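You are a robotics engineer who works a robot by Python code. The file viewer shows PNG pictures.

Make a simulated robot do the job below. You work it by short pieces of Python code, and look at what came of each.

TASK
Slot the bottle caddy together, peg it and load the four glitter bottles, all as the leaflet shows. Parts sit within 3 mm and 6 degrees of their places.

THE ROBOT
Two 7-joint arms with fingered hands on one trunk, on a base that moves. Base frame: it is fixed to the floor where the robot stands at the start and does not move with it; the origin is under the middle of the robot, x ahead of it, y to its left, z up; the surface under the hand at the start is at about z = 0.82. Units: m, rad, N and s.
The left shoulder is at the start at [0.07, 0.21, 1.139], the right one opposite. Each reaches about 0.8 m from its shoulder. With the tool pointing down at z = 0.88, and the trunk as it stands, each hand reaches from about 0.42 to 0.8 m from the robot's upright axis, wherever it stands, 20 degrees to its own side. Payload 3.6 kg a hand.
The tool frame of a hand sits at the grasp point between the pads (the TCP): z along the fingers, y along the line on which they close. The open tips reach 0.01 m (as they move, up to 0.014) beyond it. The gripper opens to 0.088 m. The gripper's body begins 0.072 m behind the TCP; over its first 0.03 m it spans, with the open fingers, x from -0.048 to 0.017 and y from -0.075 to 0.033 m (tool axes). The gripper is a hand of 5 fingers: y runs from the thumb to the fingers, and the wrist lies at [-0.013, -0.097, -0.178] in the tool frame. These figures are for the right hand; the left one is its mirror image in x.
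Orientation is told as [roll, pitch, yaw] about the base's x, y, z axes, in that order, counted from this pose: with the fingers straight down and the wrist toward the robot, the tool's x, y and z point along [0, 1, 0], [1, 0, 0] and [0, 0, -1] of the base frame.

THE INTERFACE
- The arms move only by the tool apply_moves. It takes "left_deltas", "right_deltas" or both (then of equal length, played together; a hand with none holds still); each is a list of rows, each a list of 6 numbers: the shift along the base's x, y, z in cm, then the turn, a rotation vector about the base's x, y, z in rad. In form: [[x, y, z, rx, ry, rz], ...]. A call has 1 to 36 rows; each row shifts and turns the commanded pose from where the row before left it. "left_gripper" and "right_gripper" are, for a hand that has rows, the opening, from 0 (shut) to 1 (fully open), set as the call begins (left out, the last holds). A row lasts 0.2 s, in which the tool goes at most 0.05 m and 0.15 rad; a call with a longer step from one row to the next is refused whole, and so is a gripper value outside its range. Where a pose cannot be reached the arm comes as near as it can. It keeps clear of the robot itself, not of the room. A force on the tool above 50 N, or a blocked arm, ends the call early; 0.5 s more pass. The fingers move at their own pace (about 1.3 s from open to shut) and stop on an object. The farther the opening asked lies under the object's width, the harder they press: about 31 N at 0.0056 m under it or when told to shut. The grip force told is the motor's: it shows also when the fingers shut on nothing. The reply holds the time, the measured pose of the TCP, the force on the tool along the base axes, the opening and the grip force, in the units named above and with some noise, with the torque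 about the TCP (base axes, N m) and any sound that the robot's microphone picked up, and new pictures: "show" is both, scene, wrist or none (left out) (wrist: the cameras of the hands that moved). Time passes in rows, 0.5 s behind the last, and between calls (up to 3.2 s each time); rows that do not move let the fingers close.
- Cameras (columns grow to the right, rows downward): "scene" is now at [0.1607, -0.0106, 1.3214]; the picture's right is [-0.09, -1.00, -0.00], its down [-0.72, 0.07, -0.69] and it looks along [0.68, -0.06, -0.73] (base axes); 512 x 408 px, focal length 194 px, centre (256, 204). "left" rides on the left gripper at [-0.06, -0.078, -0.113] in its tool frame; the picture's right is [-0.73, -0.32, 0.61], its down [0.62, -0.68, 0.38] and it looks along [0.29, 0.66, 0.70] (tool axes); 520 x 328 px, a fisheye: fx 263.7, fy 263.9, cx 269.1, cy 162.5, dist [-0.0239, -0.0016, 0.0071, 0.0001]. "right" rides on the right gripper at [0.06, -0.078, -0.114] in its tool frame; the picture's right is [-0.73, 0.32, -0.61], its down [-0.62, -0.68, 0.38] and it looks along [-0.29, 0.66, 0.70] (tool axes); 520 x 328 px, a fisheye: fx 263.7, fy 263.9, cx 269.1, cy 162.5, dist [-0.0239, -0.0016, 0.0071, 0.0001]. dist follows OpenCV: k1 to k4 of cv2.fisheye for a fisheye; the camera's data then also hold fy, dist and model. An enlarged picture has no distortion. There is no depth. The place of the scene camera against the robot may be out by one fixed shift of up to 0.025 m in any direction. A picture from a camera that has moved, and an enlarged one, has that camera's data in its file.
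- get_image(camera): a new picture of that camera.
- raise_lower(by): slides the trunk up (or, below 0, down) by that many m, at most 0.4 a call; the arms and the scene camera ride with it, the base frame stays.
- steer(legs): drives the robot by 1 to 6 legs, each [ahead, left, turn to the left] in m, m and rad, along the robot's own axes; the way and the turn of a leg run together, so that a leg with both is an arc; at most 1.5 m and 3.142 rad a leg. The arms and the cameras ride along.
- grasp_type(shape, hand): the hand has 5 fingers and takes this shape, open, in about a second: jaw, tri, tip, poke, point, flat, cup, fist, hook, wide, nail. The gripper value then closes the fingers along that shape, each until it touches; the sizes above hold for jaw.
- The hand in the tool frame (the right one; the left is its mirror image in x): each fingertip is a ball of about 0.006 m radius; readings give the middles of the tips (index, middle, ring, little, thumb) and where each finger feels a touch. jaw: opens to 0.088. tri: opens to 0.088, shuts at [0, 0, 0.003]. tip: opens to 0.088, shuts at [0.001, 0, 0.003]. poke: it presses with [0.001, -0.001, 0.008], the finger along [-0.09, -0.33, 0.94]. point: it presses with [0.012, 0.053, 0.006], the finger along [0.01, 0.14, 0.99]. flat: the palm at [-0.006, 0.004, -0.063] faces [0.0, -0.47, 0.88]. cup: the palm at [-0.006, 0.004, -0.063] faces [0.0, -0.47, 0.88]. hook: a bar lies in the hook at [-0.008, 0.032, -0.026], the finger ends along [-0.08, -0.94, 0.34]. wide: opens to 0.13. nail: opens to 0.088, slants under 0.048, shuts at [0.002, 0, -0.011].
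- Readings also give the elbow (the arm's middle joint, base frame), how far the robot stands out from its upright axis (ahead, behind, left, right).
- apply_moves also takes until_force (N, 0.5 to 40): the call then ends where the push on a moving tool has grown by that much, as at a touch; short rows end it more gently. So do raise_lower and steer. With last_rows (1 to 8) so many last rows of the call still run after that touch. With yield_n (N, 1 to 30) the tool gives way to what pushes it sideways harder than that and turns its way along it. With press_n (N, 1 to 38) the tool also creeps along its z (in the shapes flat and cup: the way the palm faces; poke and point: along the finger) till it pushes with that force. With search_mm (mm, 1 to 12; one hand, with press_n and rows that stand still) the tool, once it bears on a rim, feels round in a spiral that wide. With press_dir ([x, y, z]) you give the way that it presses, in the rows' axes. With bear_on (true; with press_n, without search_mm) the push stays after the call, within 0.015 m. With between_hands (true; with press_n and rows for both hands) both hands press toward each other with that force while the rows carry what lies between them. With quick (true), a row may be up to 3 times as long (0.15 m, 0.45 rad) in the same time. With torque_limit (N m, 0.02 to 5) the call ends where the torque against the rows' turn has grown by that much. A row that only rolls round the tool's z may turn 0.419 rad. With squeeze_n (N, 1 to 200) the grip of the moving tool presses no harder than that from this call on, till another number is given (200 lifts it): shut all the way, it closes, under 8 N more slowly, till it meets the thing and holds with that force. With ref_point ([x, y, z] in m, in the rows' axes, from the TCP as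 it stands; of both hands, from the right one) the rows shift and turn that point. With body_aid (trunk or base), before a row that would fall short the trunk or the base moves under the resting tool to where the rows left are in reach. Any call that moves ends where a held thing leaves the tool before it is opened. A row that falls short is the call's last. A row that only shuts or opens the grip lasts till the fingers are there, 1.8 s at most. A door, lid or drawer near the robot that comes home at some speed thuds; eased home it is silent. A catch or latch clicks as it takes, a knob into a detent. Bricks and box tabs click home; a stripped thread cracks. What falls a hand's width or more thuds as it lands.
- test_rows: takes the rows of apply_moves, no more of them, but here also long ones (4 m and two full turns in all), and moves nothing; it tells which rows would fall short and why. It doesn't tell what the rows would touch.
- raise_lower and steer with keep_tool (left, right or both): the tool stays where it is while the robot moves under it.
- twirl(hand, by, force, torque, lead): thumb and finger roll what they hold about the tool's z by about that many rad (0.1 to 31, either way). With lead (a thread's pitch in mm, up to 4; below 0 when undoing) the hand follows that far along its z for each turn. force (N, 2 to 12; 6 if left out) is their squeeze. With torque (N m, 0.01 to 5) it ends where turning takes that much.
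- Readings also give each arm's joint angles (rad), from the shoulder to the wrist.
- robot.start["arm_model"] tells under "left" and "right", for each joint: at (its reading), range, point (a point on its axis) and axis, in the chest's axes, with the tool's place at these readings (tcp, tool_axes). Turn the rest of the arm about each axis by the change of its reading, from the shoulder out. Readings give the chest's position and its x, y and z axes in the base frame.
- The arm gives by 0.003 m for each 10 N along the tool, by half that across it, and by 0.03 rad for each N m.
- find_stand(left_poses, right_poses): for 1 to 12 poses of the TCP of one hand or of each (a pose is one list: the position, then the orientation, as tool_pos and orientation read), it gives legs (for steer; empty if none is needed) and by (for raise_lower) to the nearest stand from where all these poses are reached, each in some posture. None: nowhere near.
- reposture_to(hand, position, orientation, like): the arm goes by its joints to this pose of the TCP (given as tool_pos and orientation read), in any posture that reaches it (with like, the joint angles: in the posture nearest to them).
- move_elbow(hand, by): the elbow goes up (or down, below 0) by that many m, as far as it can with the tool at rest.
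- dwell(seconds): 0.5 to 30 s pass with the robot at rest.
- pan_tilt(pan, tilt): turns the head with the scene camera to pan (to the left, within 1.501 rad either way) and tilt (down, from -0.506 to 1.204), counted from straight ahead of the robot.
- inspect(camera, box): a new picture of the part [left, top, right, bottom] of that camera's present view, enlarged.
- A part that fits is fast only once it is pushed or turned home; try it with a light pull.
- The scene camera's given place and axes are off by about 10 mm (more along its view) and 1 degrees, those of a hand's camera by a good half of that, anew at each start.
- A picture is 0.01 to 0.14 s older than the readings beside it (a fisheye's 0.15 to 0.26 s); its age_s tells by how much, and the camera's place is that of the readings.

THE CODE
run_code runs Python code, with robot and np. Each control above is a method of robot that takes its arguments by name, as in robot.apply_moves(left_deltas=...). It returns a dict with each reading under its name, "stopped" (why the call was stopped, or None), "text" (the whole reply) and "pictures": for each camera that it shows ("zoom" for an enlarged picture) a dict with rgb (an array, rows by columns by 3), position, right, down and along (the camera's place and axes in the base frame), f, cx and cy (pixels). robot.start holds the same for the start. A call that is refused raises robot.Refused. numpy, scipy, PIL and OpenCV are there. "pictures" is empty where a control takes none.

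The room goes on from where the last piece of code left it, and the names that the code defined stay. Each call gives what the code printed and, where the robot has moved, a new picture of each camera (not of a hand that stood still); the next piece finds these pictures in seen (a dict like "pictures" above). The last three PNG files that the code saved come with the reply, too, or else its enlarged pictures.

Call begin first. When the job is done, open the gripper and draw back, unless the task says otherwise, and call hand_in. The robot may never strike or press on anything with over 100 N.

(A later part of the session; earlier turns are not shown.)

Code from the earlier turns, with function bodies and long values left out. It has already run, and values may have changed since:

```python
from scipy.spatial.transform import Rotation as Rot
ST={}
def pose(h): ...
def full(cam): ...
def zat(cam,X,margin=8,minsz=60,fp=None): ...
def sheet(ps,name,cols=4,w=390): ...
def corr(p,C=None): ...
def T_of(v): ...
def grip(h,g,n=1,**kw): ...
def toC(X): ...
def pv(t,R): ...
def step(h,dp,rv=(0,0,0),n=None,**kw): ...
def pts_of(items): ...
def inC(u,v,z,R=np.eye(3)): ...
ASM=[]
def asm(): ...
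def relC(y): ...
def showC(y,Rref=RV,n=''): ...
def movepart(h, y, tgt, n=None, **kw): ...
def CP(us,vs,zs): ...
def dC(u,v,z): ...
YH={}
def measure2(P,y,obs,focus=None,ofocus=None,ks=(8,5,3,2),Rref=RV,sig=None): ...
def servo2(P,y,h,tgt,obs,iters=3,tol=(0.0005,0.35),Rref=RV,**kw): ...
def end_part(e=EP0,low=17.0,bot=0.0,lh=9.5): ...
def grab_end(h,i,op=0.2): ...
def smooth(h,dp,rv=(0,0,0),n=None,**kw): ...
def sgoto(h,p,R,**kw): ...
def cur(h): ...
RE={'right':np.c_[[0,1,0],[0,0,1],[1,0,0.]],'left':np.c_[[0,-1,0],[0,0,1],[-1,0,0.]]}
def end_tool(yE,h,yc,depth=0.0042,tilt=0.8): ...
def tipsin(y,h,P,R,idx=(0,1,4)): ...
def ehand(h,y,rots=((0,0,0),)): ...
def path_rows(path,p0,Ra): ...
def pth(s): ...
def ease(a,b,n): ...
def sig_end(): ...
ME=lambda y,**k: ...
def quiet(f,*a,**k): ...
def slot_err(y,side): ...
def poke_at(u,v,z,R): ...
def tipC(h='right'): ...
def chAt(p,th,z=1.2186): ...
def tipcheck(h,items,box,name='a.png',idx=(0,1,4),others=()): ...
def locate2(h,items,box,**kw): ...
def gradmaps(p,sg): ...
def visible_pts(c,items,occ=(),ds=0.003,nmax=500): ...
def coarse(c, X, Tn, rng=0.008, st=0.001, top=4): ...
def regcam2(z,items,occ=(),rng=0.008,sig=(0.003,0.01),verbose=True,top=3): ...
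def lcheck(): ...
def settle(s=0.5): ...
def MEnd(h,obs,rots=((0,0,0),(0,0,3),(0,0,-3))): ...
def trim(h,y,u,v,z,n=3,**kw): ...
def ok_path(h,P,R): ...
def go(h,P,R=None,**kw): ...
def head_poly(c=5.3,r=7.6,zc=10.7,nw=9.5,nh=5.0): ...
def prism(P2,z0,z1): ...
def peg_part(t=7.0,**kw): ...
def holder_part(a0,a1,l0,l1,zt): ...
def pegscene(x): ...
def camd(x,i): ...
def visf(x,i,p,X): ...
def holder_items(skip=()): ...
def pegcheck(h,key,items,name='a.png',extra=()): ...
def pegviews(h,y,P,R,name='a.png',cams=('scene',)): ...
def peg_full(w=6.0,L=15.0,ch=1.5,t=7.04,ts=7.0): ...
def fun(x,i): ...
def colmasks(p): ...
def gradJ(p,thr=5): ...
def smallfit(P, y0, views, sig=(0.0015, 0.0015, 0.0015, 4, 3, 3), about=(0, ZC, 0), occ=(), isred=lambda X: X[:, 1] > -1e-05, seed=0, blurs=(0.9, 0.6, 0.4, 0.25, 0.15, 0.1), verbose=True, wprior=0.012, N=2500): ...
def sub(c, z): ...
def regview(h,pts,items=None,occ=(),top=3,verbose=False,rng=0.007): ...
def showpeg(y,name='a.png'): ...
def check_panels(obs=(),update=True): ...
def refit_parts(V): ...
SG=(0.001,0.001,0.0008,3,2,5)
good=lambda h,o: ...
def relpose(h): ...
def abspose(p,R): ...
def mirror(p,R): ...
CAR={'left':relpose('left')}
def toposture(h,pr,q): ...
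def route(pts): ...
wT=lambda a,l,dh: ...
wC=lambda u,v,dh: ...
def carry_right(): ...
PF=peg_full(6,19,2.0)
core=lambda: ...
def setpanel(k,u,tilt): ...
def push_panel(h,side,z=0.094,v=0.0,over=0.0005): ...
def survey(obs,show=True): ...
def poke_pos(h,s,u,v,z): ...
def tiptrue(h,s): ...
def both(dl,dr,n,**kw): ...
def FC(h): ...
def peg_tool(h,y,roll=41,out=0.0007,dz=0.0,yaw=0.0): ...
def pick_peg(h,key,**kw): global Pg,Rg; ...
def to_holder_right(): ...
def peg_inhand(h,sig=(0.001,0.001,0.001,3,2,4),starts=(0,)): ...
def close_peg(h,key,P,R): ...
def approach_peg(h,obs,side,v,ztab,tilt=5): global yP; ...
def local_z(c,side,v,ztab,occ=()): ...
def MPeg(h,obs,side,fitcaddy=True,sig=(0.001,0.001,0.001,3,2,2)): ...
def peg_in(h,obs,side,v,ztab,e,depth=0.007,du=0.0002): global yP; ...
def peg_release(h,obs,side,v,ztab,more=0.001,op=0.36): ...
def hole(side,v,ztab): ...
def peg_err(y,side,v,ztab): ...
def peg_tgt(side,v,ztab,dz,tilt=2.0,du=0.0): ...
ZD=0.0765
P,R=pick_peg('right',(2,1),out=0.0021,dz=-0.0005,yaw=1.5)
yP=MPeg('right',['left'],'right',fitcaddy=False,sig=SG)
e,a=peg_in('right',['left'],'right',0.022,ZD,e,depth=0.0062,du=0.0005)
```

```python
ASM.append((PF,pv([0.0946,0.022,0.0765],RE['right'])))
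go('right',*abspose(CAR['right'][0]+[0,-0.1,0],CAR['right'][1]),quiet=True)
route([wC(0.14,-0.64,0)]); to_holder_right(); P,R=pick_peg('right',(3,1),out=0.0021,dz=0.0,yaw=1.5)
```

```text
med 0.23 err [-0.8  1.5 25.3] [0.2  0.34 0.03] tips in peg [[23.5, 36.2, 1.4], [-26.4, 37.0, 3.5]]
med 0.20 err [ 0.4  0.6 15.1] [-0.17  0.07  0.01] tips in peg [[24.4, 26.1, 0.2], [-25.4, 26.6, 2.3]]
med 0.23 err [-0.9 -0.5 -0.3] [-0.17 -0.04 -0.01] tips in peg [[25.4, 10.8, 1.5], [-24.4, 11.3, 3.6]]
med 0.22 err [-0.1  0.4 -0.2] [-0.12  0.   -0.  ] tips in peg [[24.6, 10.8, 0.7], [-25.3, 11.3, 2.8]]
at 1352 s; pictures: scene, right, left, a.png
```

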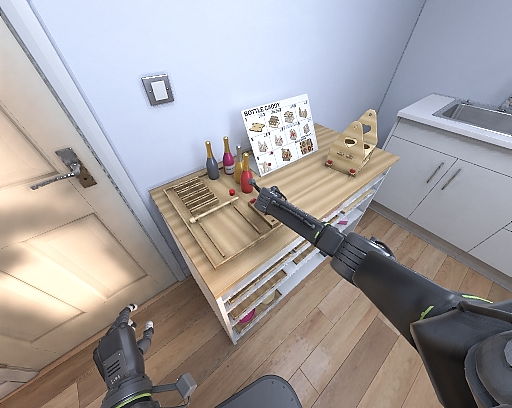

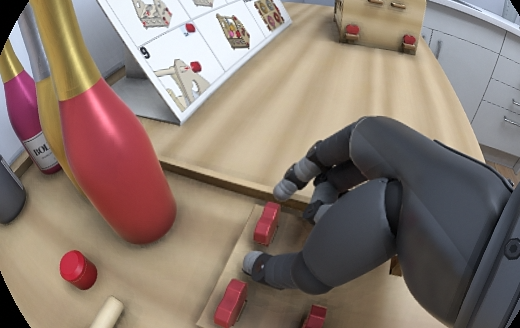

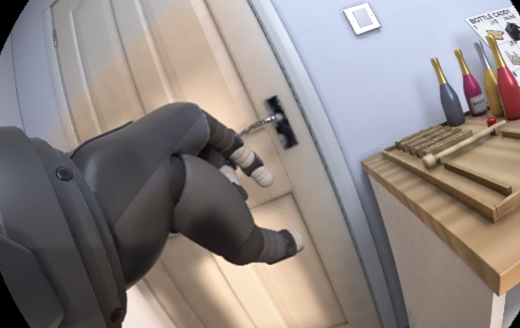

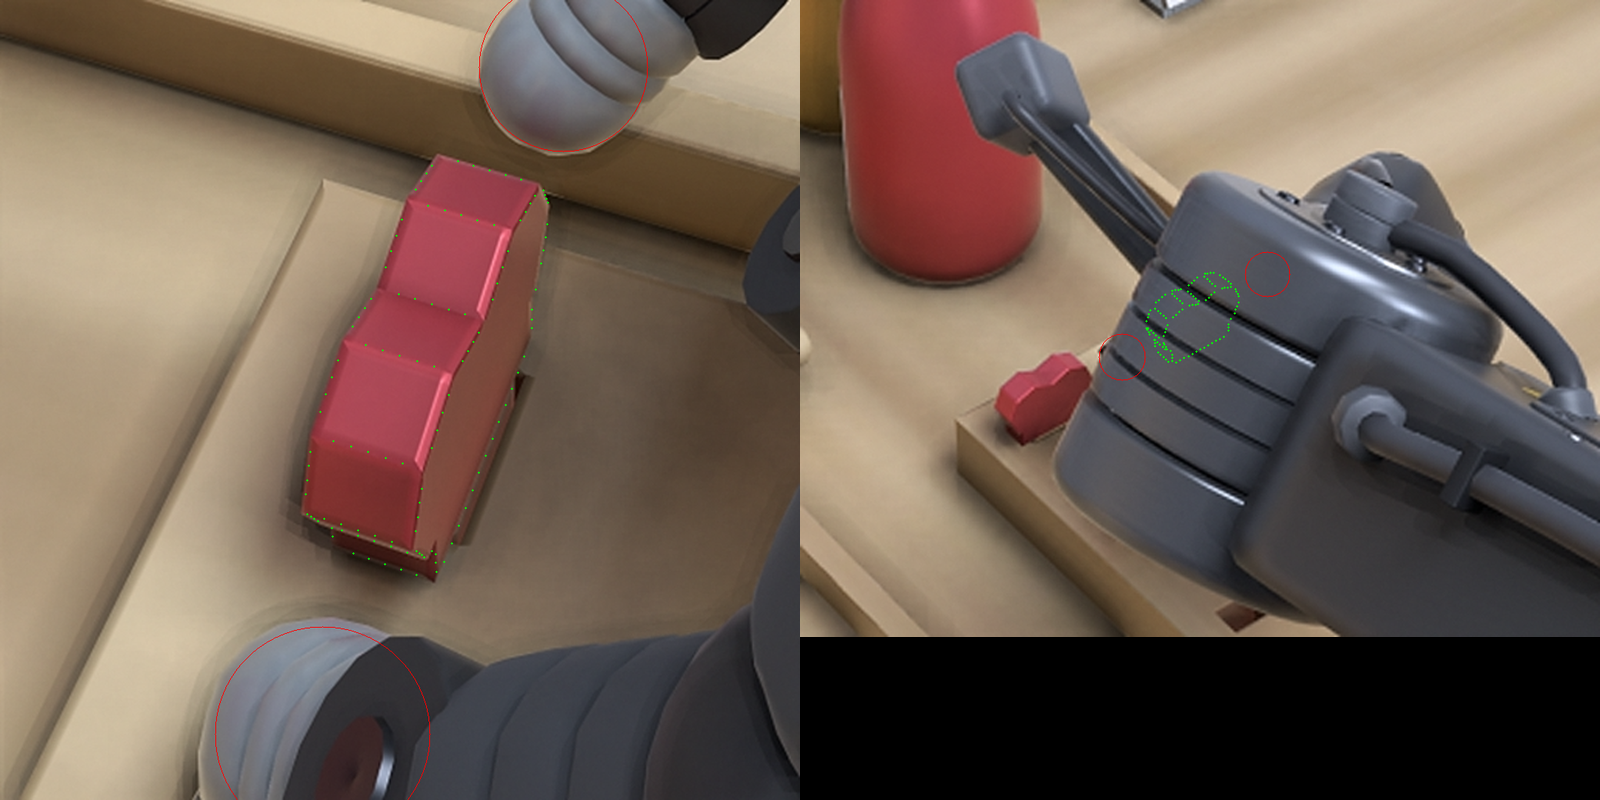

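```python
close_peg('right',(3,1),P,R); carry_right(); peg_inhand('right',starts=(0,0.004))
TAB=(-0.022,ZD); e,a=approach_peg('right',['left'],'right',-0.022,ZD,tilt=6.5)
```

```text
right pos [0.6546 0.0196 0.8583] ori [ 41.3   0.1 -79.6] F [-0.26, 0.04, -0.33] T [0.01, 0.03, 0.0] gap 0.0219 grip 3.1 touch [[0.0015, 0.0136, 0.0023], None, None, None, [0.0008, -0.0128, 0.0015]]
score 0.58 balls in peg [[15.5, 7.7, 1.5], [-16.5, 7.1, 1.8]] gap 0.023 grip 2.8
right err [-0.3 -1.2  0.1] 0.17 q [0.354, 1.223, -0.869, 2.274, 0.646, -0.494, 1.463]
edge clearance 0.338
base [ 0.2378 -0.8291  0.355 ] asked [ 0.2419 -0.829   0.3542]
score 0.59 balls in peg [[16.2, 5.3, 1.8], [-15.8, 4.9, 1.8]] gap 0.0213 grip 3.9
right err [-0.2 -0.5  0.6] 0.37 q [0.641, 0.595, -0.983, 1.904, 0.56, -0.777, 1.412]
score 0.66 balls in peg [[15.8, 5.9, 1.7], [-16.2, 5.4, 0.7]] gap 0.0215 grip 4.0
reg [0.29, 0.25] dz None sc [0.66, 0.64] caddy [0. 0.] F [ 0.1 -0.2 -0. ] grip 4.0 tips [[17.1, 6.8, 2.0], [-18.9, 6.5, 1.0]]
reg [0.29, 0.25] dz None sc [0.65, 0.64] caddy [0. 0.] F [ 0.1 -0.2 -0. ] grip 4.0 tips [[17.0, 6.8, 2.0], [-18.9, 6.6, 1.1]]
tip err u,v,z [26.41  3.5  11.68] rot(u,v,z) [-0.2  5.4  1.2] head u 124.4
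reg [0.32, 0.27] dz None sc [0.62, 0.71] caddy [0. 0.] F [-0.   0.1 -0.1] grip 4.1 tips [[17.1, 7.2, 2.2], [-18.9, 6.5, 1.4]]
tip err u,v,z [ 3.33 -1.28  6.37] rot(u,v,z) [-0.8  7.   0.1] head u 102.2
at 1381 s; pictures: scene, right, left, b.png, a.png
```

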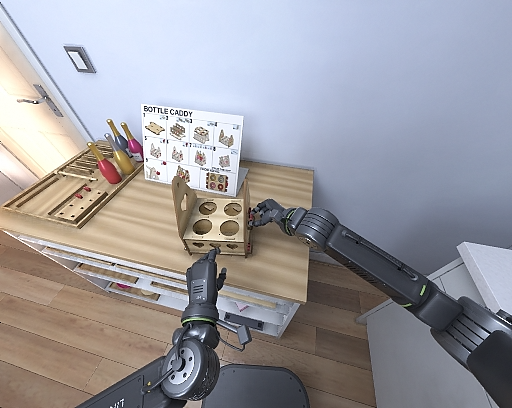

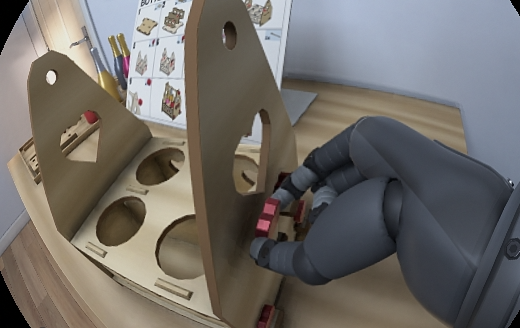

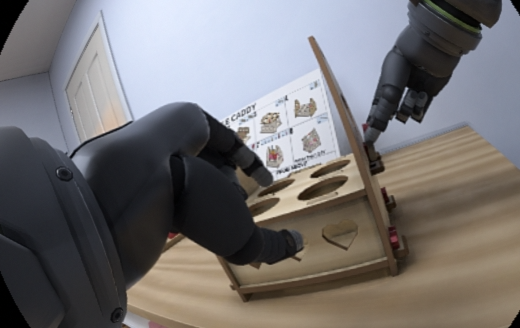

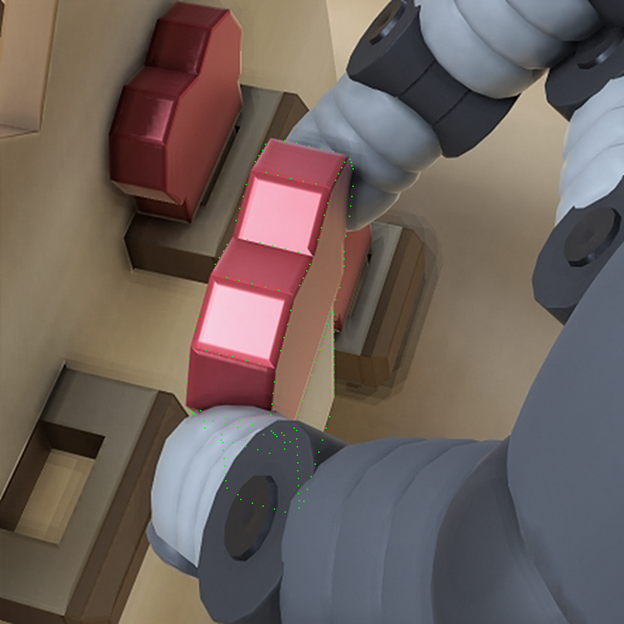

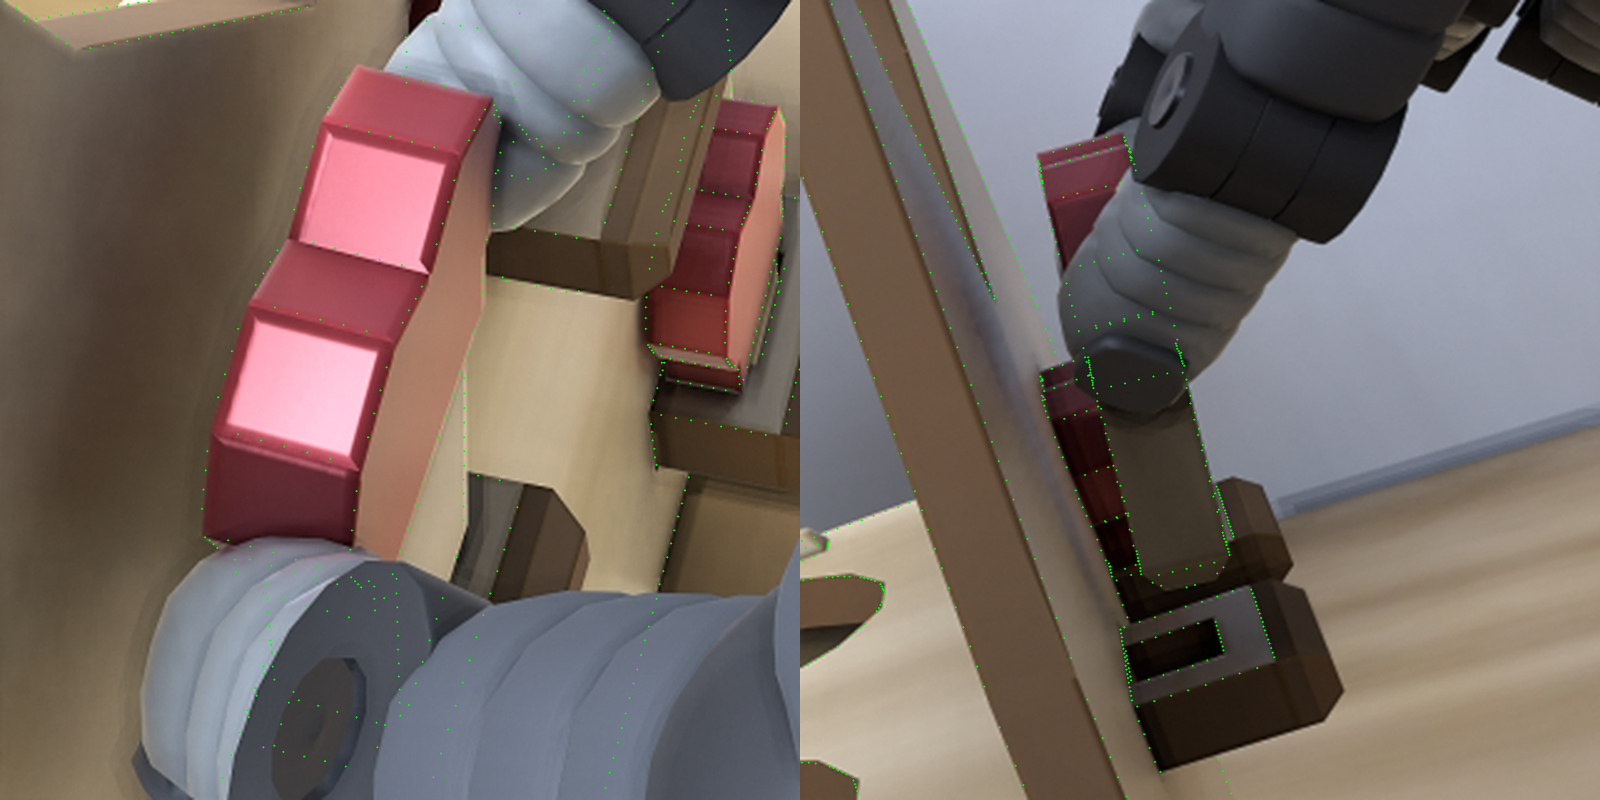

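```python
e,a=peg_in('right',['left'],'right',-0.022,ZD,e,depth=0.0065,du=0.0003)
if e[2]<-0.0055 and abs(a[1])<11.5:
    grip('right',0.25,n=2); yq=peg_release('right',['left'],'right',-0.0225,ZD,more=0,op=0.35)
```

```text
reg [0.33, 0.27] dz None sc [0.61, 0.57] caddy [0. 0.] F [-0. -0. -0.] grip 4.3 tips [[17.0, 7.2, 2.3], [-19.0, 6.0, 2.2]]
tip err u,v,z [-0.1  -0.38  2.9 ] rot(u,v,z) [-1.5  7.2 -0.9] head u 98.9
None
reg [0.32, 0.27] dz None sc [0.53, 0.46] caddy [0. 0.] F [0.  0.3 0.1] grip 3.1 tips [[15.9, 5.8, 2.5], [-19.8, 1.5, 1.7]]
tip err u,v,z [-0.09 -0.76 -4.12] rot(u,v,z) [-6.5  8.   0.6] head u 99.2
at 1386 s; pictures: scene, right, c.png
```

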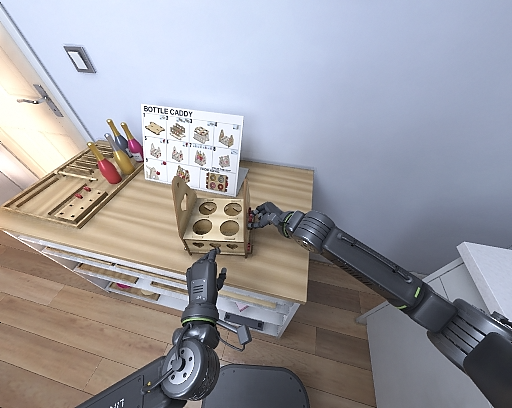

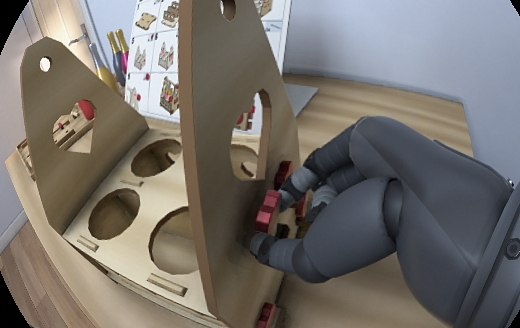

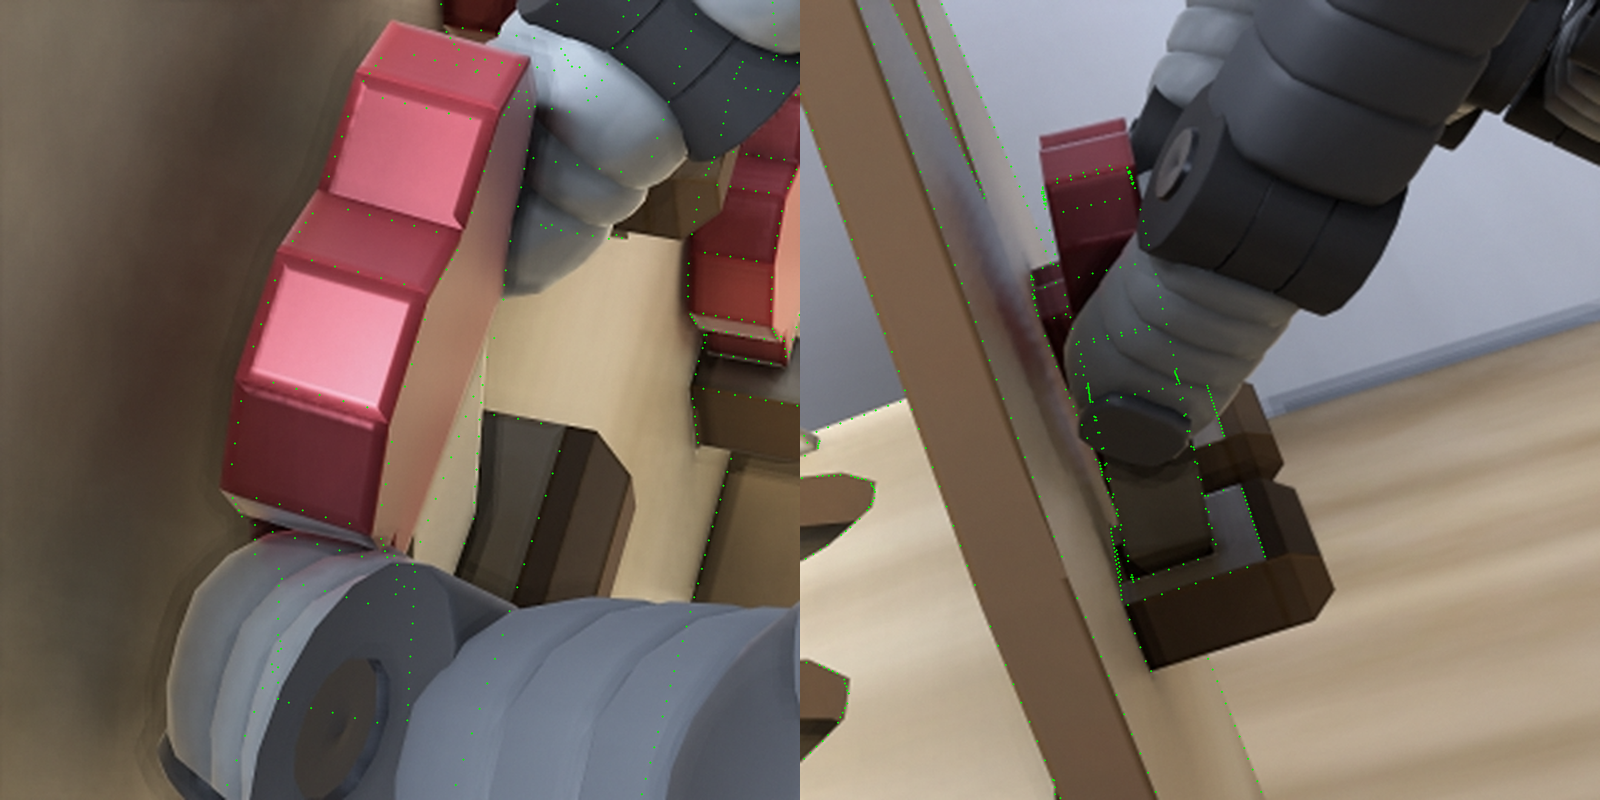

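```python
t,Ry=T_of(YH['right']); YH['right']=pv(t+Ry@[0,0.0035,0],Ry@Rot.from_rotvec([0,0,np.radians(5)]).as_matrix())
for k in range(2): yP=MPeg('right',['left'],'right',fitcaddy=False,sig=(0.001,0.0015,0.0008,3,2,4)); e,a=peg_err(yP,'right',-0.022,ZD)
showpeg(yP)
```

```text
reg [0.32, 0.27] dz None sc [0.7, 0.64] caddy [0. 0.] F [0.  0.3 0.1] grip 3.1 tips [[17.0, 1.1, 2.2], [-19.0, -0.4, 1.7]]
tip err u,v,z [ 0.24  0.19 -0.73] rot(u,v,z) [-2.1  8.9 -0.2] head u 100.1
reg [0.32, 0.27] dz None sc [0.7, 0.66] caddy [0. 0.] F [0.  0.3 0.1] grip 3.1 tips [[17.0, 1.0, 2.0], [-19.0, -0.4, 1.7]]
tip err u,v,z [ 0.36  0.26 -0.7 ] rot(u,v,z) [-1.8  8.8 -0.5] head u 100.1
at 1386 s; pictures: a.png
```

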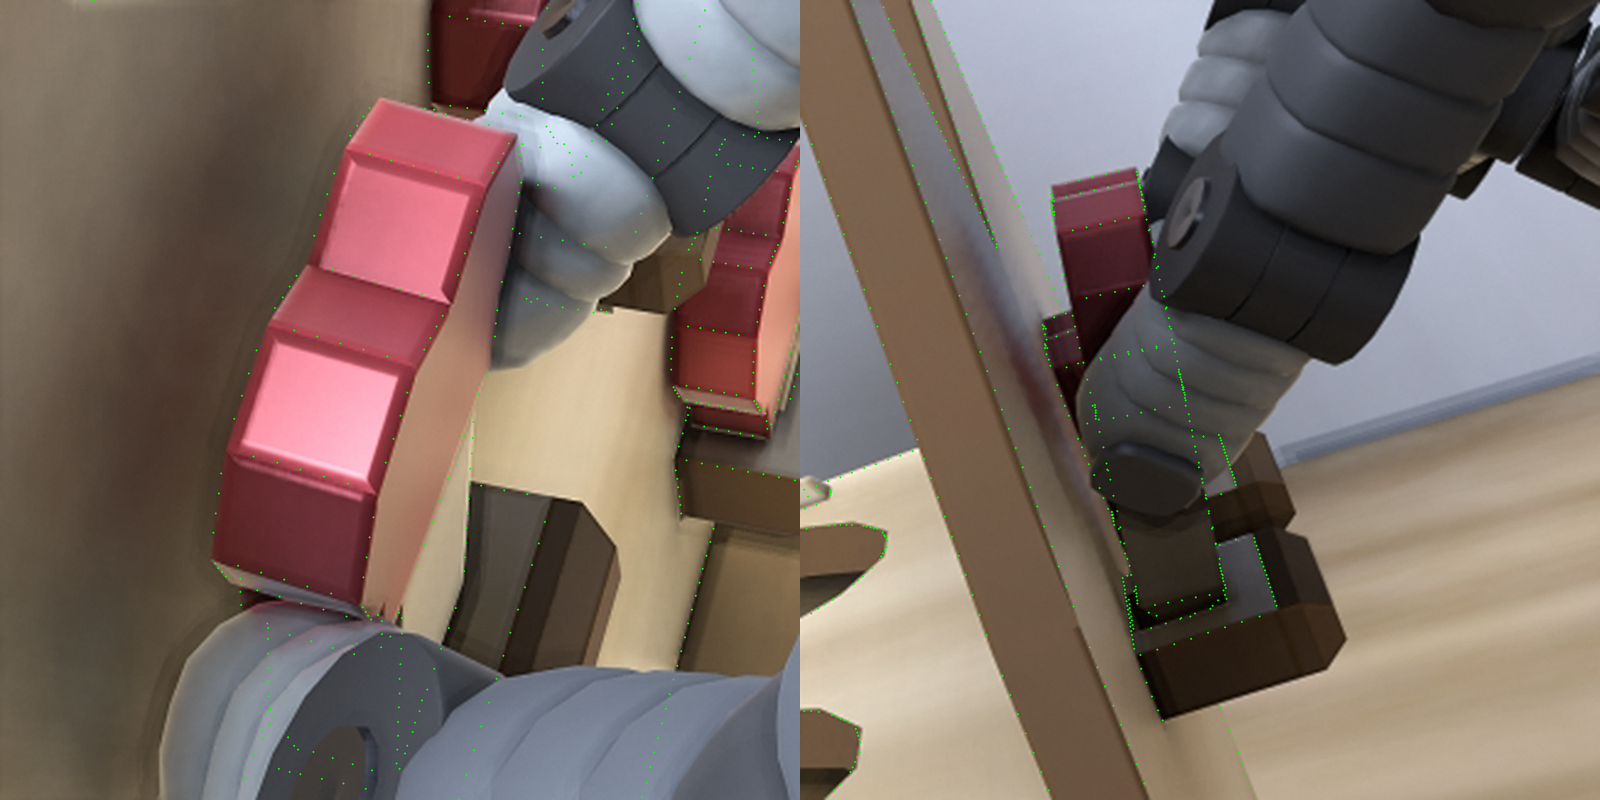

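```python
r=step('right',dC(-0.0003,-0.0002,-0.006),n=8,until_force=3); print(r['stopped']); settle(0.6)
yP=MPeg('right',['left'],'right',fitcaddy=False,sig=SG); e,a=peg_err(yP,'right',-0.022,ZD); showpeg(yP,'c.png')
if e[2]<-0.0055 and abs(a[1])<12 and smallfit.per[0]>0.58:
    grip('right',0.22,n=2); yq=peg_release('right',['left'],'right',-0.0225,ZD,more=0,op=0.35)
```

```text
None
reg [0.32, 0.28] dz None sc [0.69, 0.58] caddy [0. 0.] F [-0.4 -0.1  1.2] grip 3.0 tips [[17.0, 0.6, 3.2], [-18.9, -0.8, 3.0]]
tip err u,v,z [-2.02  0.23 -5.86] rot(u,v,z) [-1.8 14.7 -0.5] head u 100.7
at 1389 s; pictures: scene, right, c.png
```

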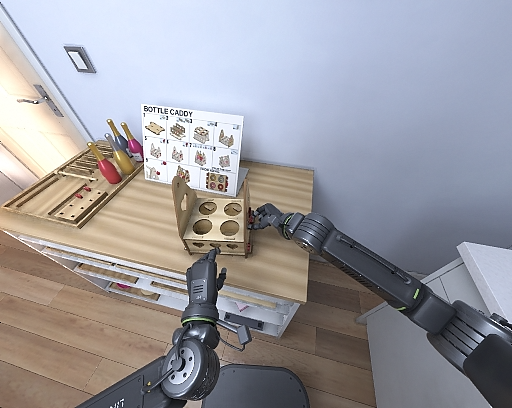

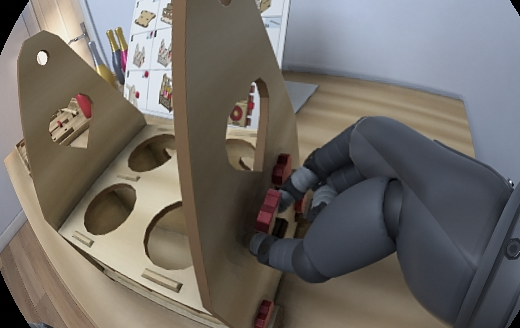

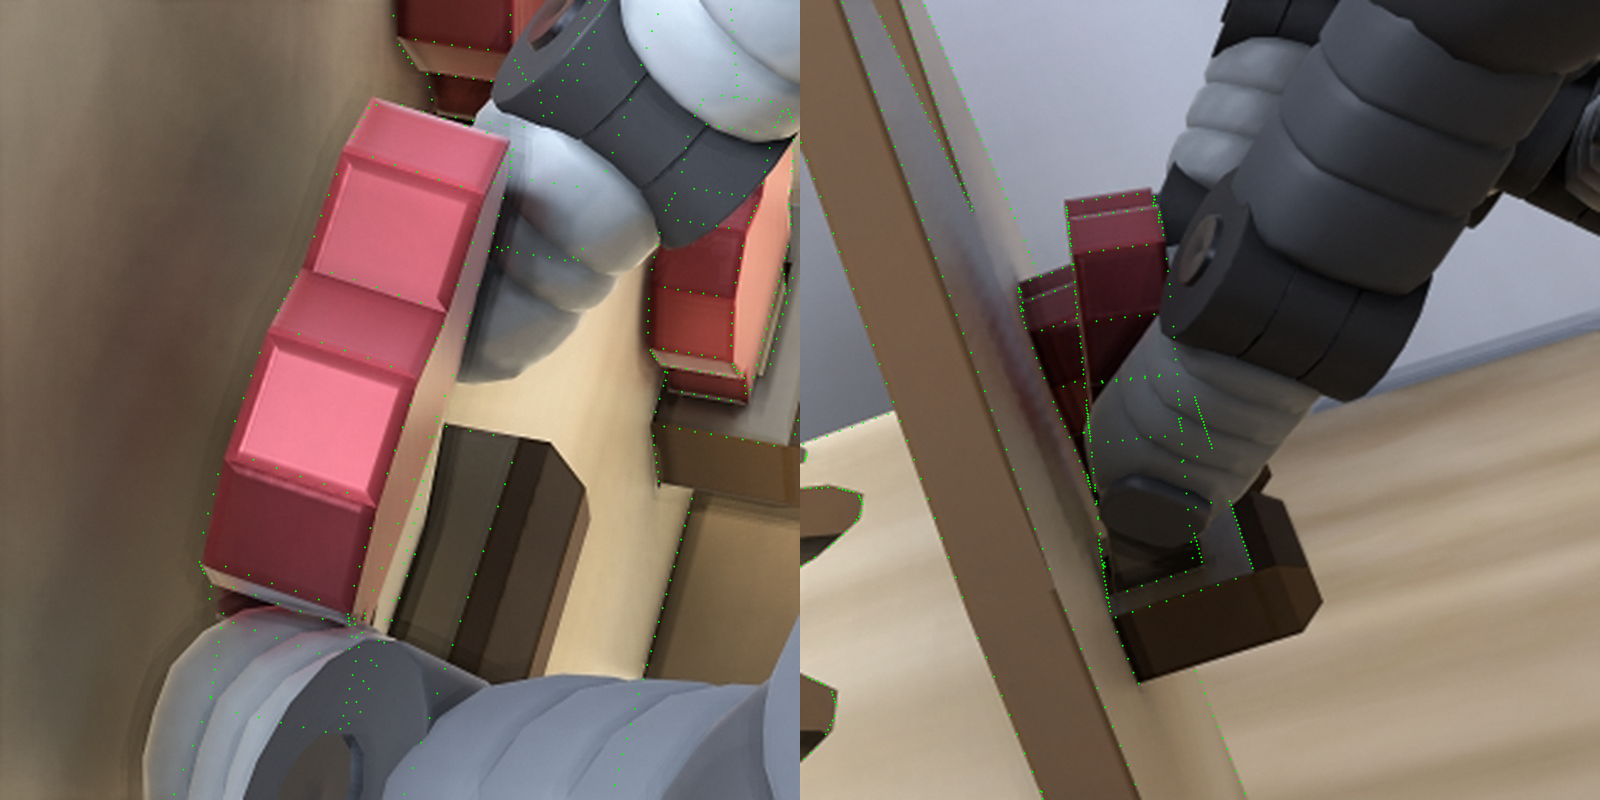

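```python
r=step('right',dC(-0.0014,0,0.0004),n=4,until_force=3); print(r['stopped']); settle(0.6)
yP=MPeg('right',['left'],'right',fitcaddy=False,sig=(0.001,0.001,0.0008,4,2,3)); e,a=peg_err(yP,'right',-0.022,ZD); showpeg(yP,'c.png')
```

```text
None
reg [0.33, 0.27] dz None sc [0.74, 0.33] caddy [0. 0.] F [ 0.  -0.   0.2] grip 2.6 tips [[17.2, 1.9, 5.4], [-18.8, 0.3, 3.9]]
tip err u,v,z [-5.5  -0.21 -5.86] rot(u,v,z) [-1.7 16.9  1.7] head u 98.3
at 1391 s; pictures: scene, right, c.png
```

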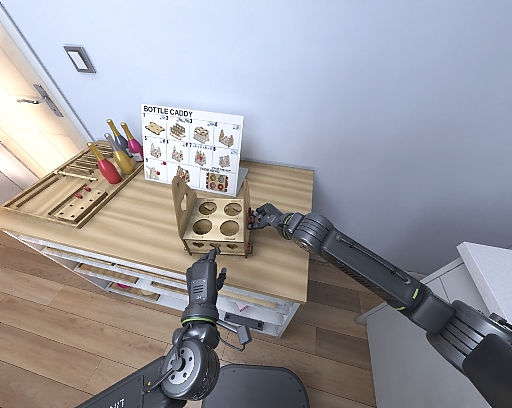

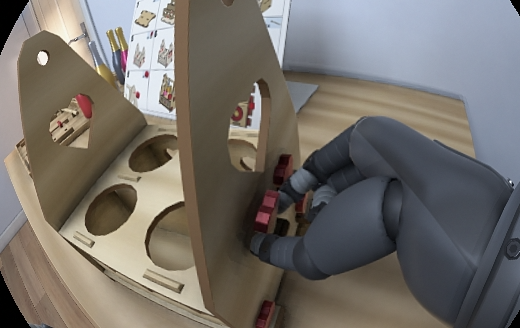

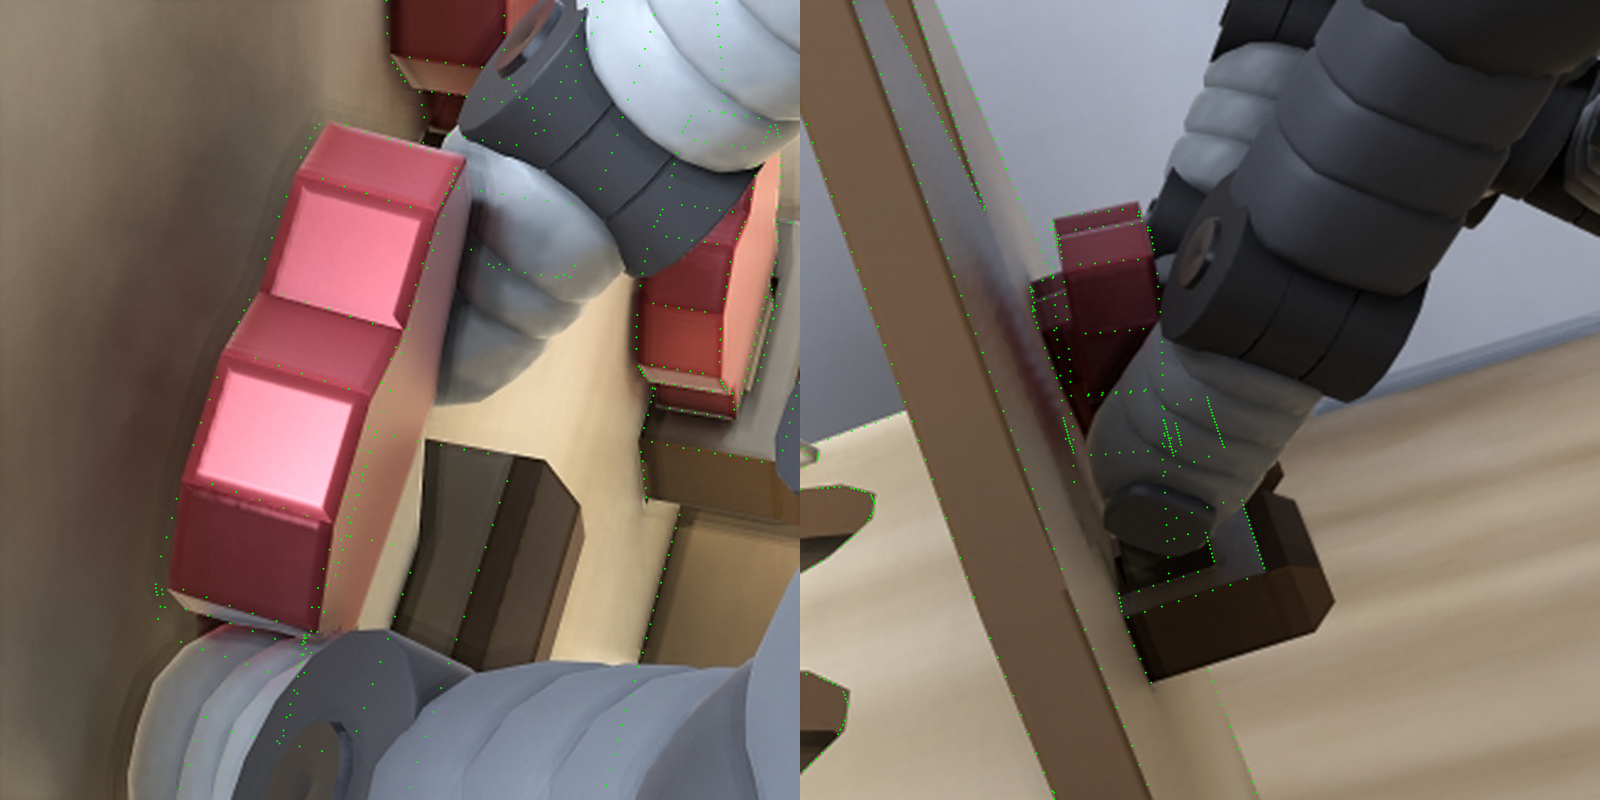

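```python
pts=pts_of([(PF,inC(0.096,-0.022,ZD+0.01,RE['right']))]); Z=[]
for g in(0.22,0.27,0.32):
    grip('right',g,n=2); Z.append(zat('left',pts,margin=6,minsz=50)); print(ST['right_finger_gap'],ST['right_gripper_force'],FC('right'))
Z.append(zat('right',pts,margin=6)); sheet(Z,'a.png',2,700)
```

```text
0.0196 0.1 [-0.2 -0.1  0.1]
0.0228 0.0 [ 0.  -0.2  0. ]
0.027 0.0 [ 0.1 -0.3 -0. ]
at 1394 s; pictures: scene, right, a.png
```

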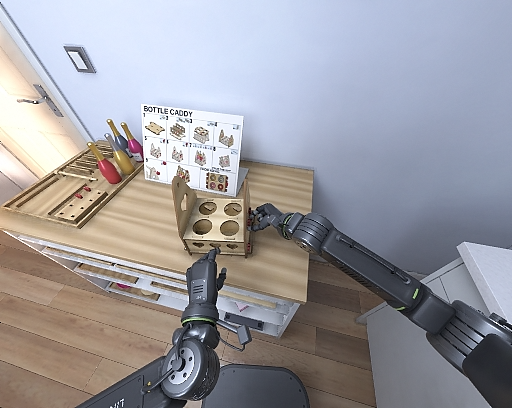

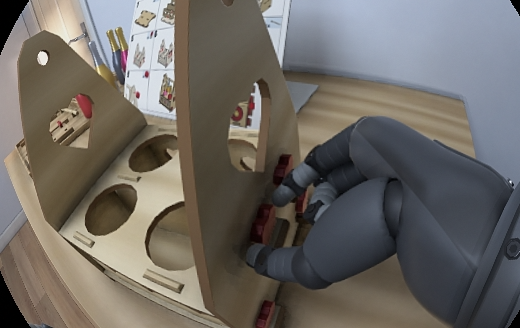

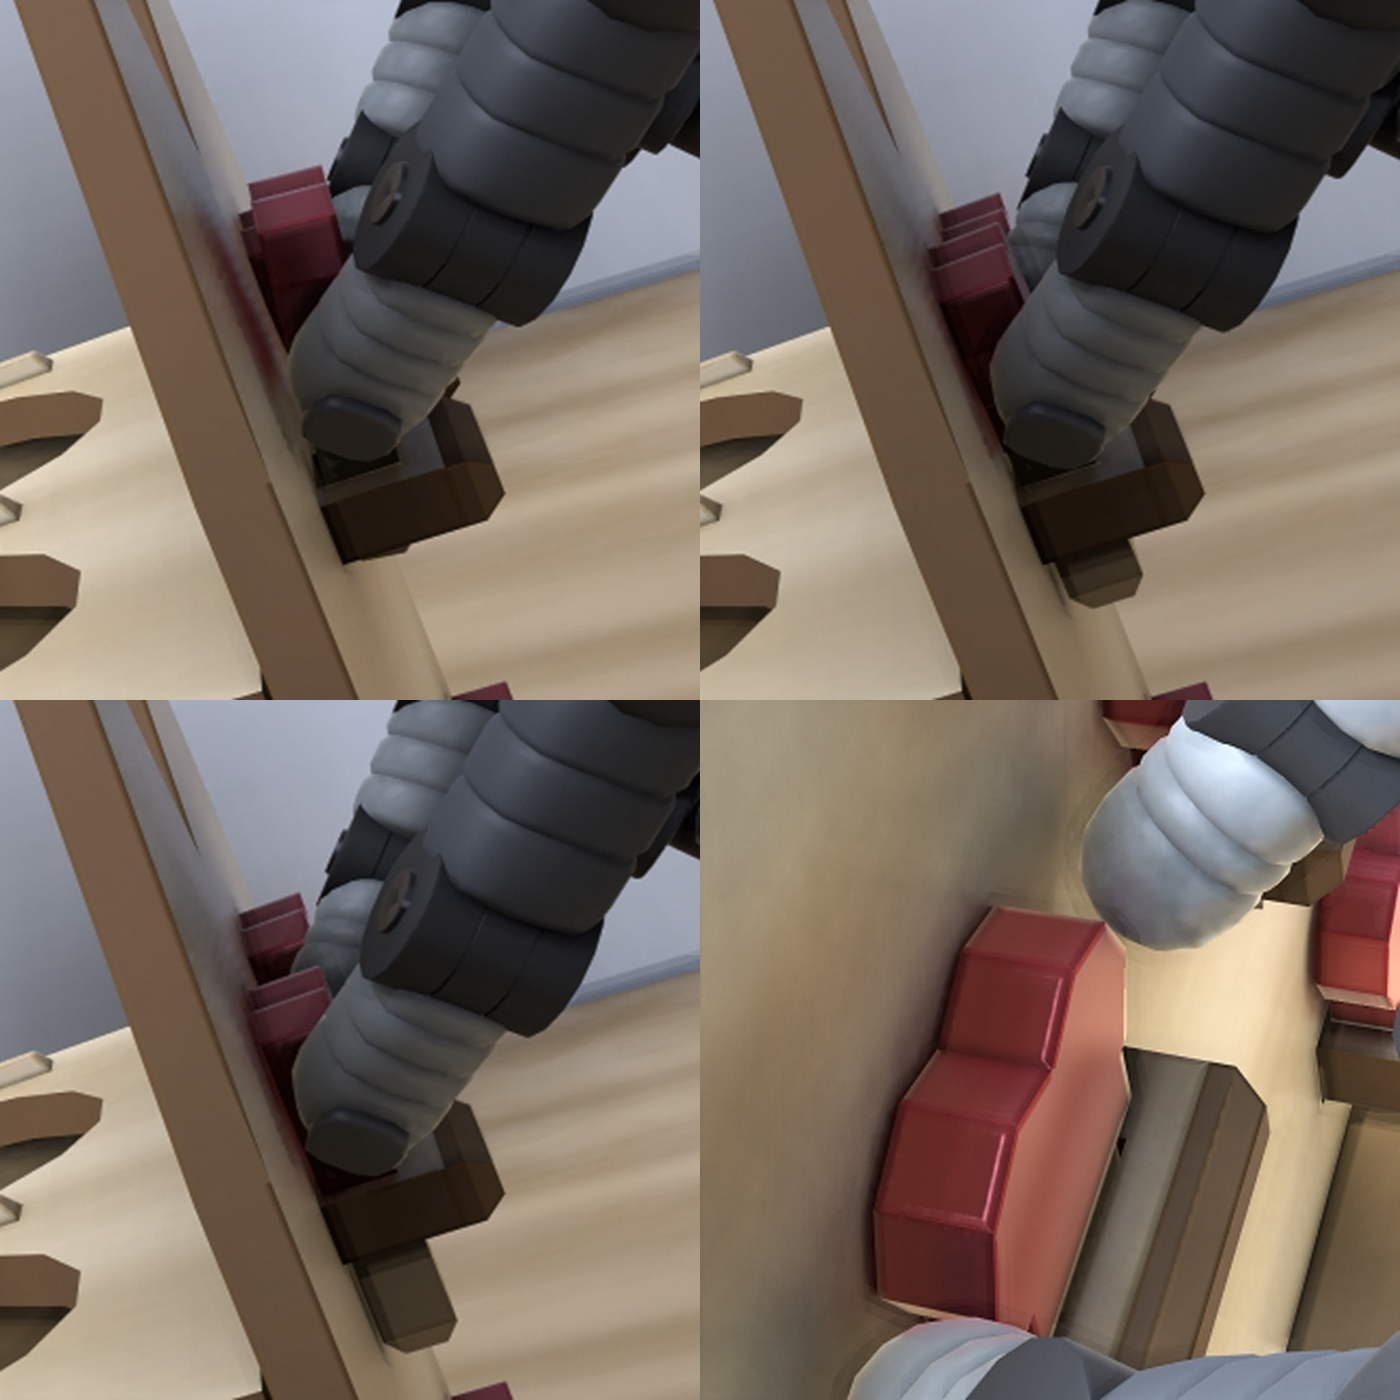

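```python
yq=peg_release('right',['left'],'right',-0.0225,ZD,more=0,op=0.35) if False else None
grip('right',0.35,n=2); step('right',dC(0.012,0,0.003),n=4,until_force=3); step('right',dC(0.04,0,0.02),n=3); settle(0.7)
y0=inC(0.095,-0.0225,ZD,RE['right']); c=regview('right',CP([0.11,-0.03],[-0.08,0.08],[-0.02,0.14])); c=sub(c,zat('right',pts_of([(PF,y0)]),margin=6))
yq=smallfit(PF,y0,[c],occ=asm(),sig=(0.0005,0.0015,0.0005,2,1,1)); showC(yq,RE['right'],'peg'); ASM.append((PF,relC(yq)))
survey(['right'])
OBSH={'left':relpose('left')}; OBSH['right']=mirror(*OBSH['left']); QOBSH=np.array(ST['left_joint angles'])
go('right',*abspose(CAR['right'][0]+[0,-0.1,0],CAR['right'][1]),quiet=True)
route([wC(0.05,-0.74,0)])
toposture('left',(CAR['left'][0]+[0,0.1,0],CAR['left'][1]),np.array([0.52,1.28,-1.07,2.29,0.56,-0.45,1.6])); toposture('right',OBSH['right'],QOBSH)
```

```text
smallfit d [0.25 0.18 0.05] [0.7 0.2 0.2] score [0.87]
peg uvz [ 94.93 -22.21  76.68] rot(u,v,z) [0.2  0.65 0.24]
base uvz [-0.02  0.   -0.  ] rot(u,v,z) [-0.   -0.    0.01]
deck uvz [-0.21 -0.15 76.27] rot(u,v,z) [-0.    0.02  0.01]
right uvz [ 88.28  -0.8  -21.44] rot(u,v,z) [-0.18  0.05  0.01]
left uvz [-87.21  -0.95 -21.43] rot(u,v,z) [-0.26 -0.46 -0.08]
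[0.23] caddy [ 0.6952 -0.512 ] -69.7
left [ 0.29  1.21 -0.8   2.28  0.67 -0.51  1.42]
right [-0.2   0.56 -0.9   2.34 -1.18 -1.18  1.61]
at 1406 s; pictures: scene, right, left, a.png
```

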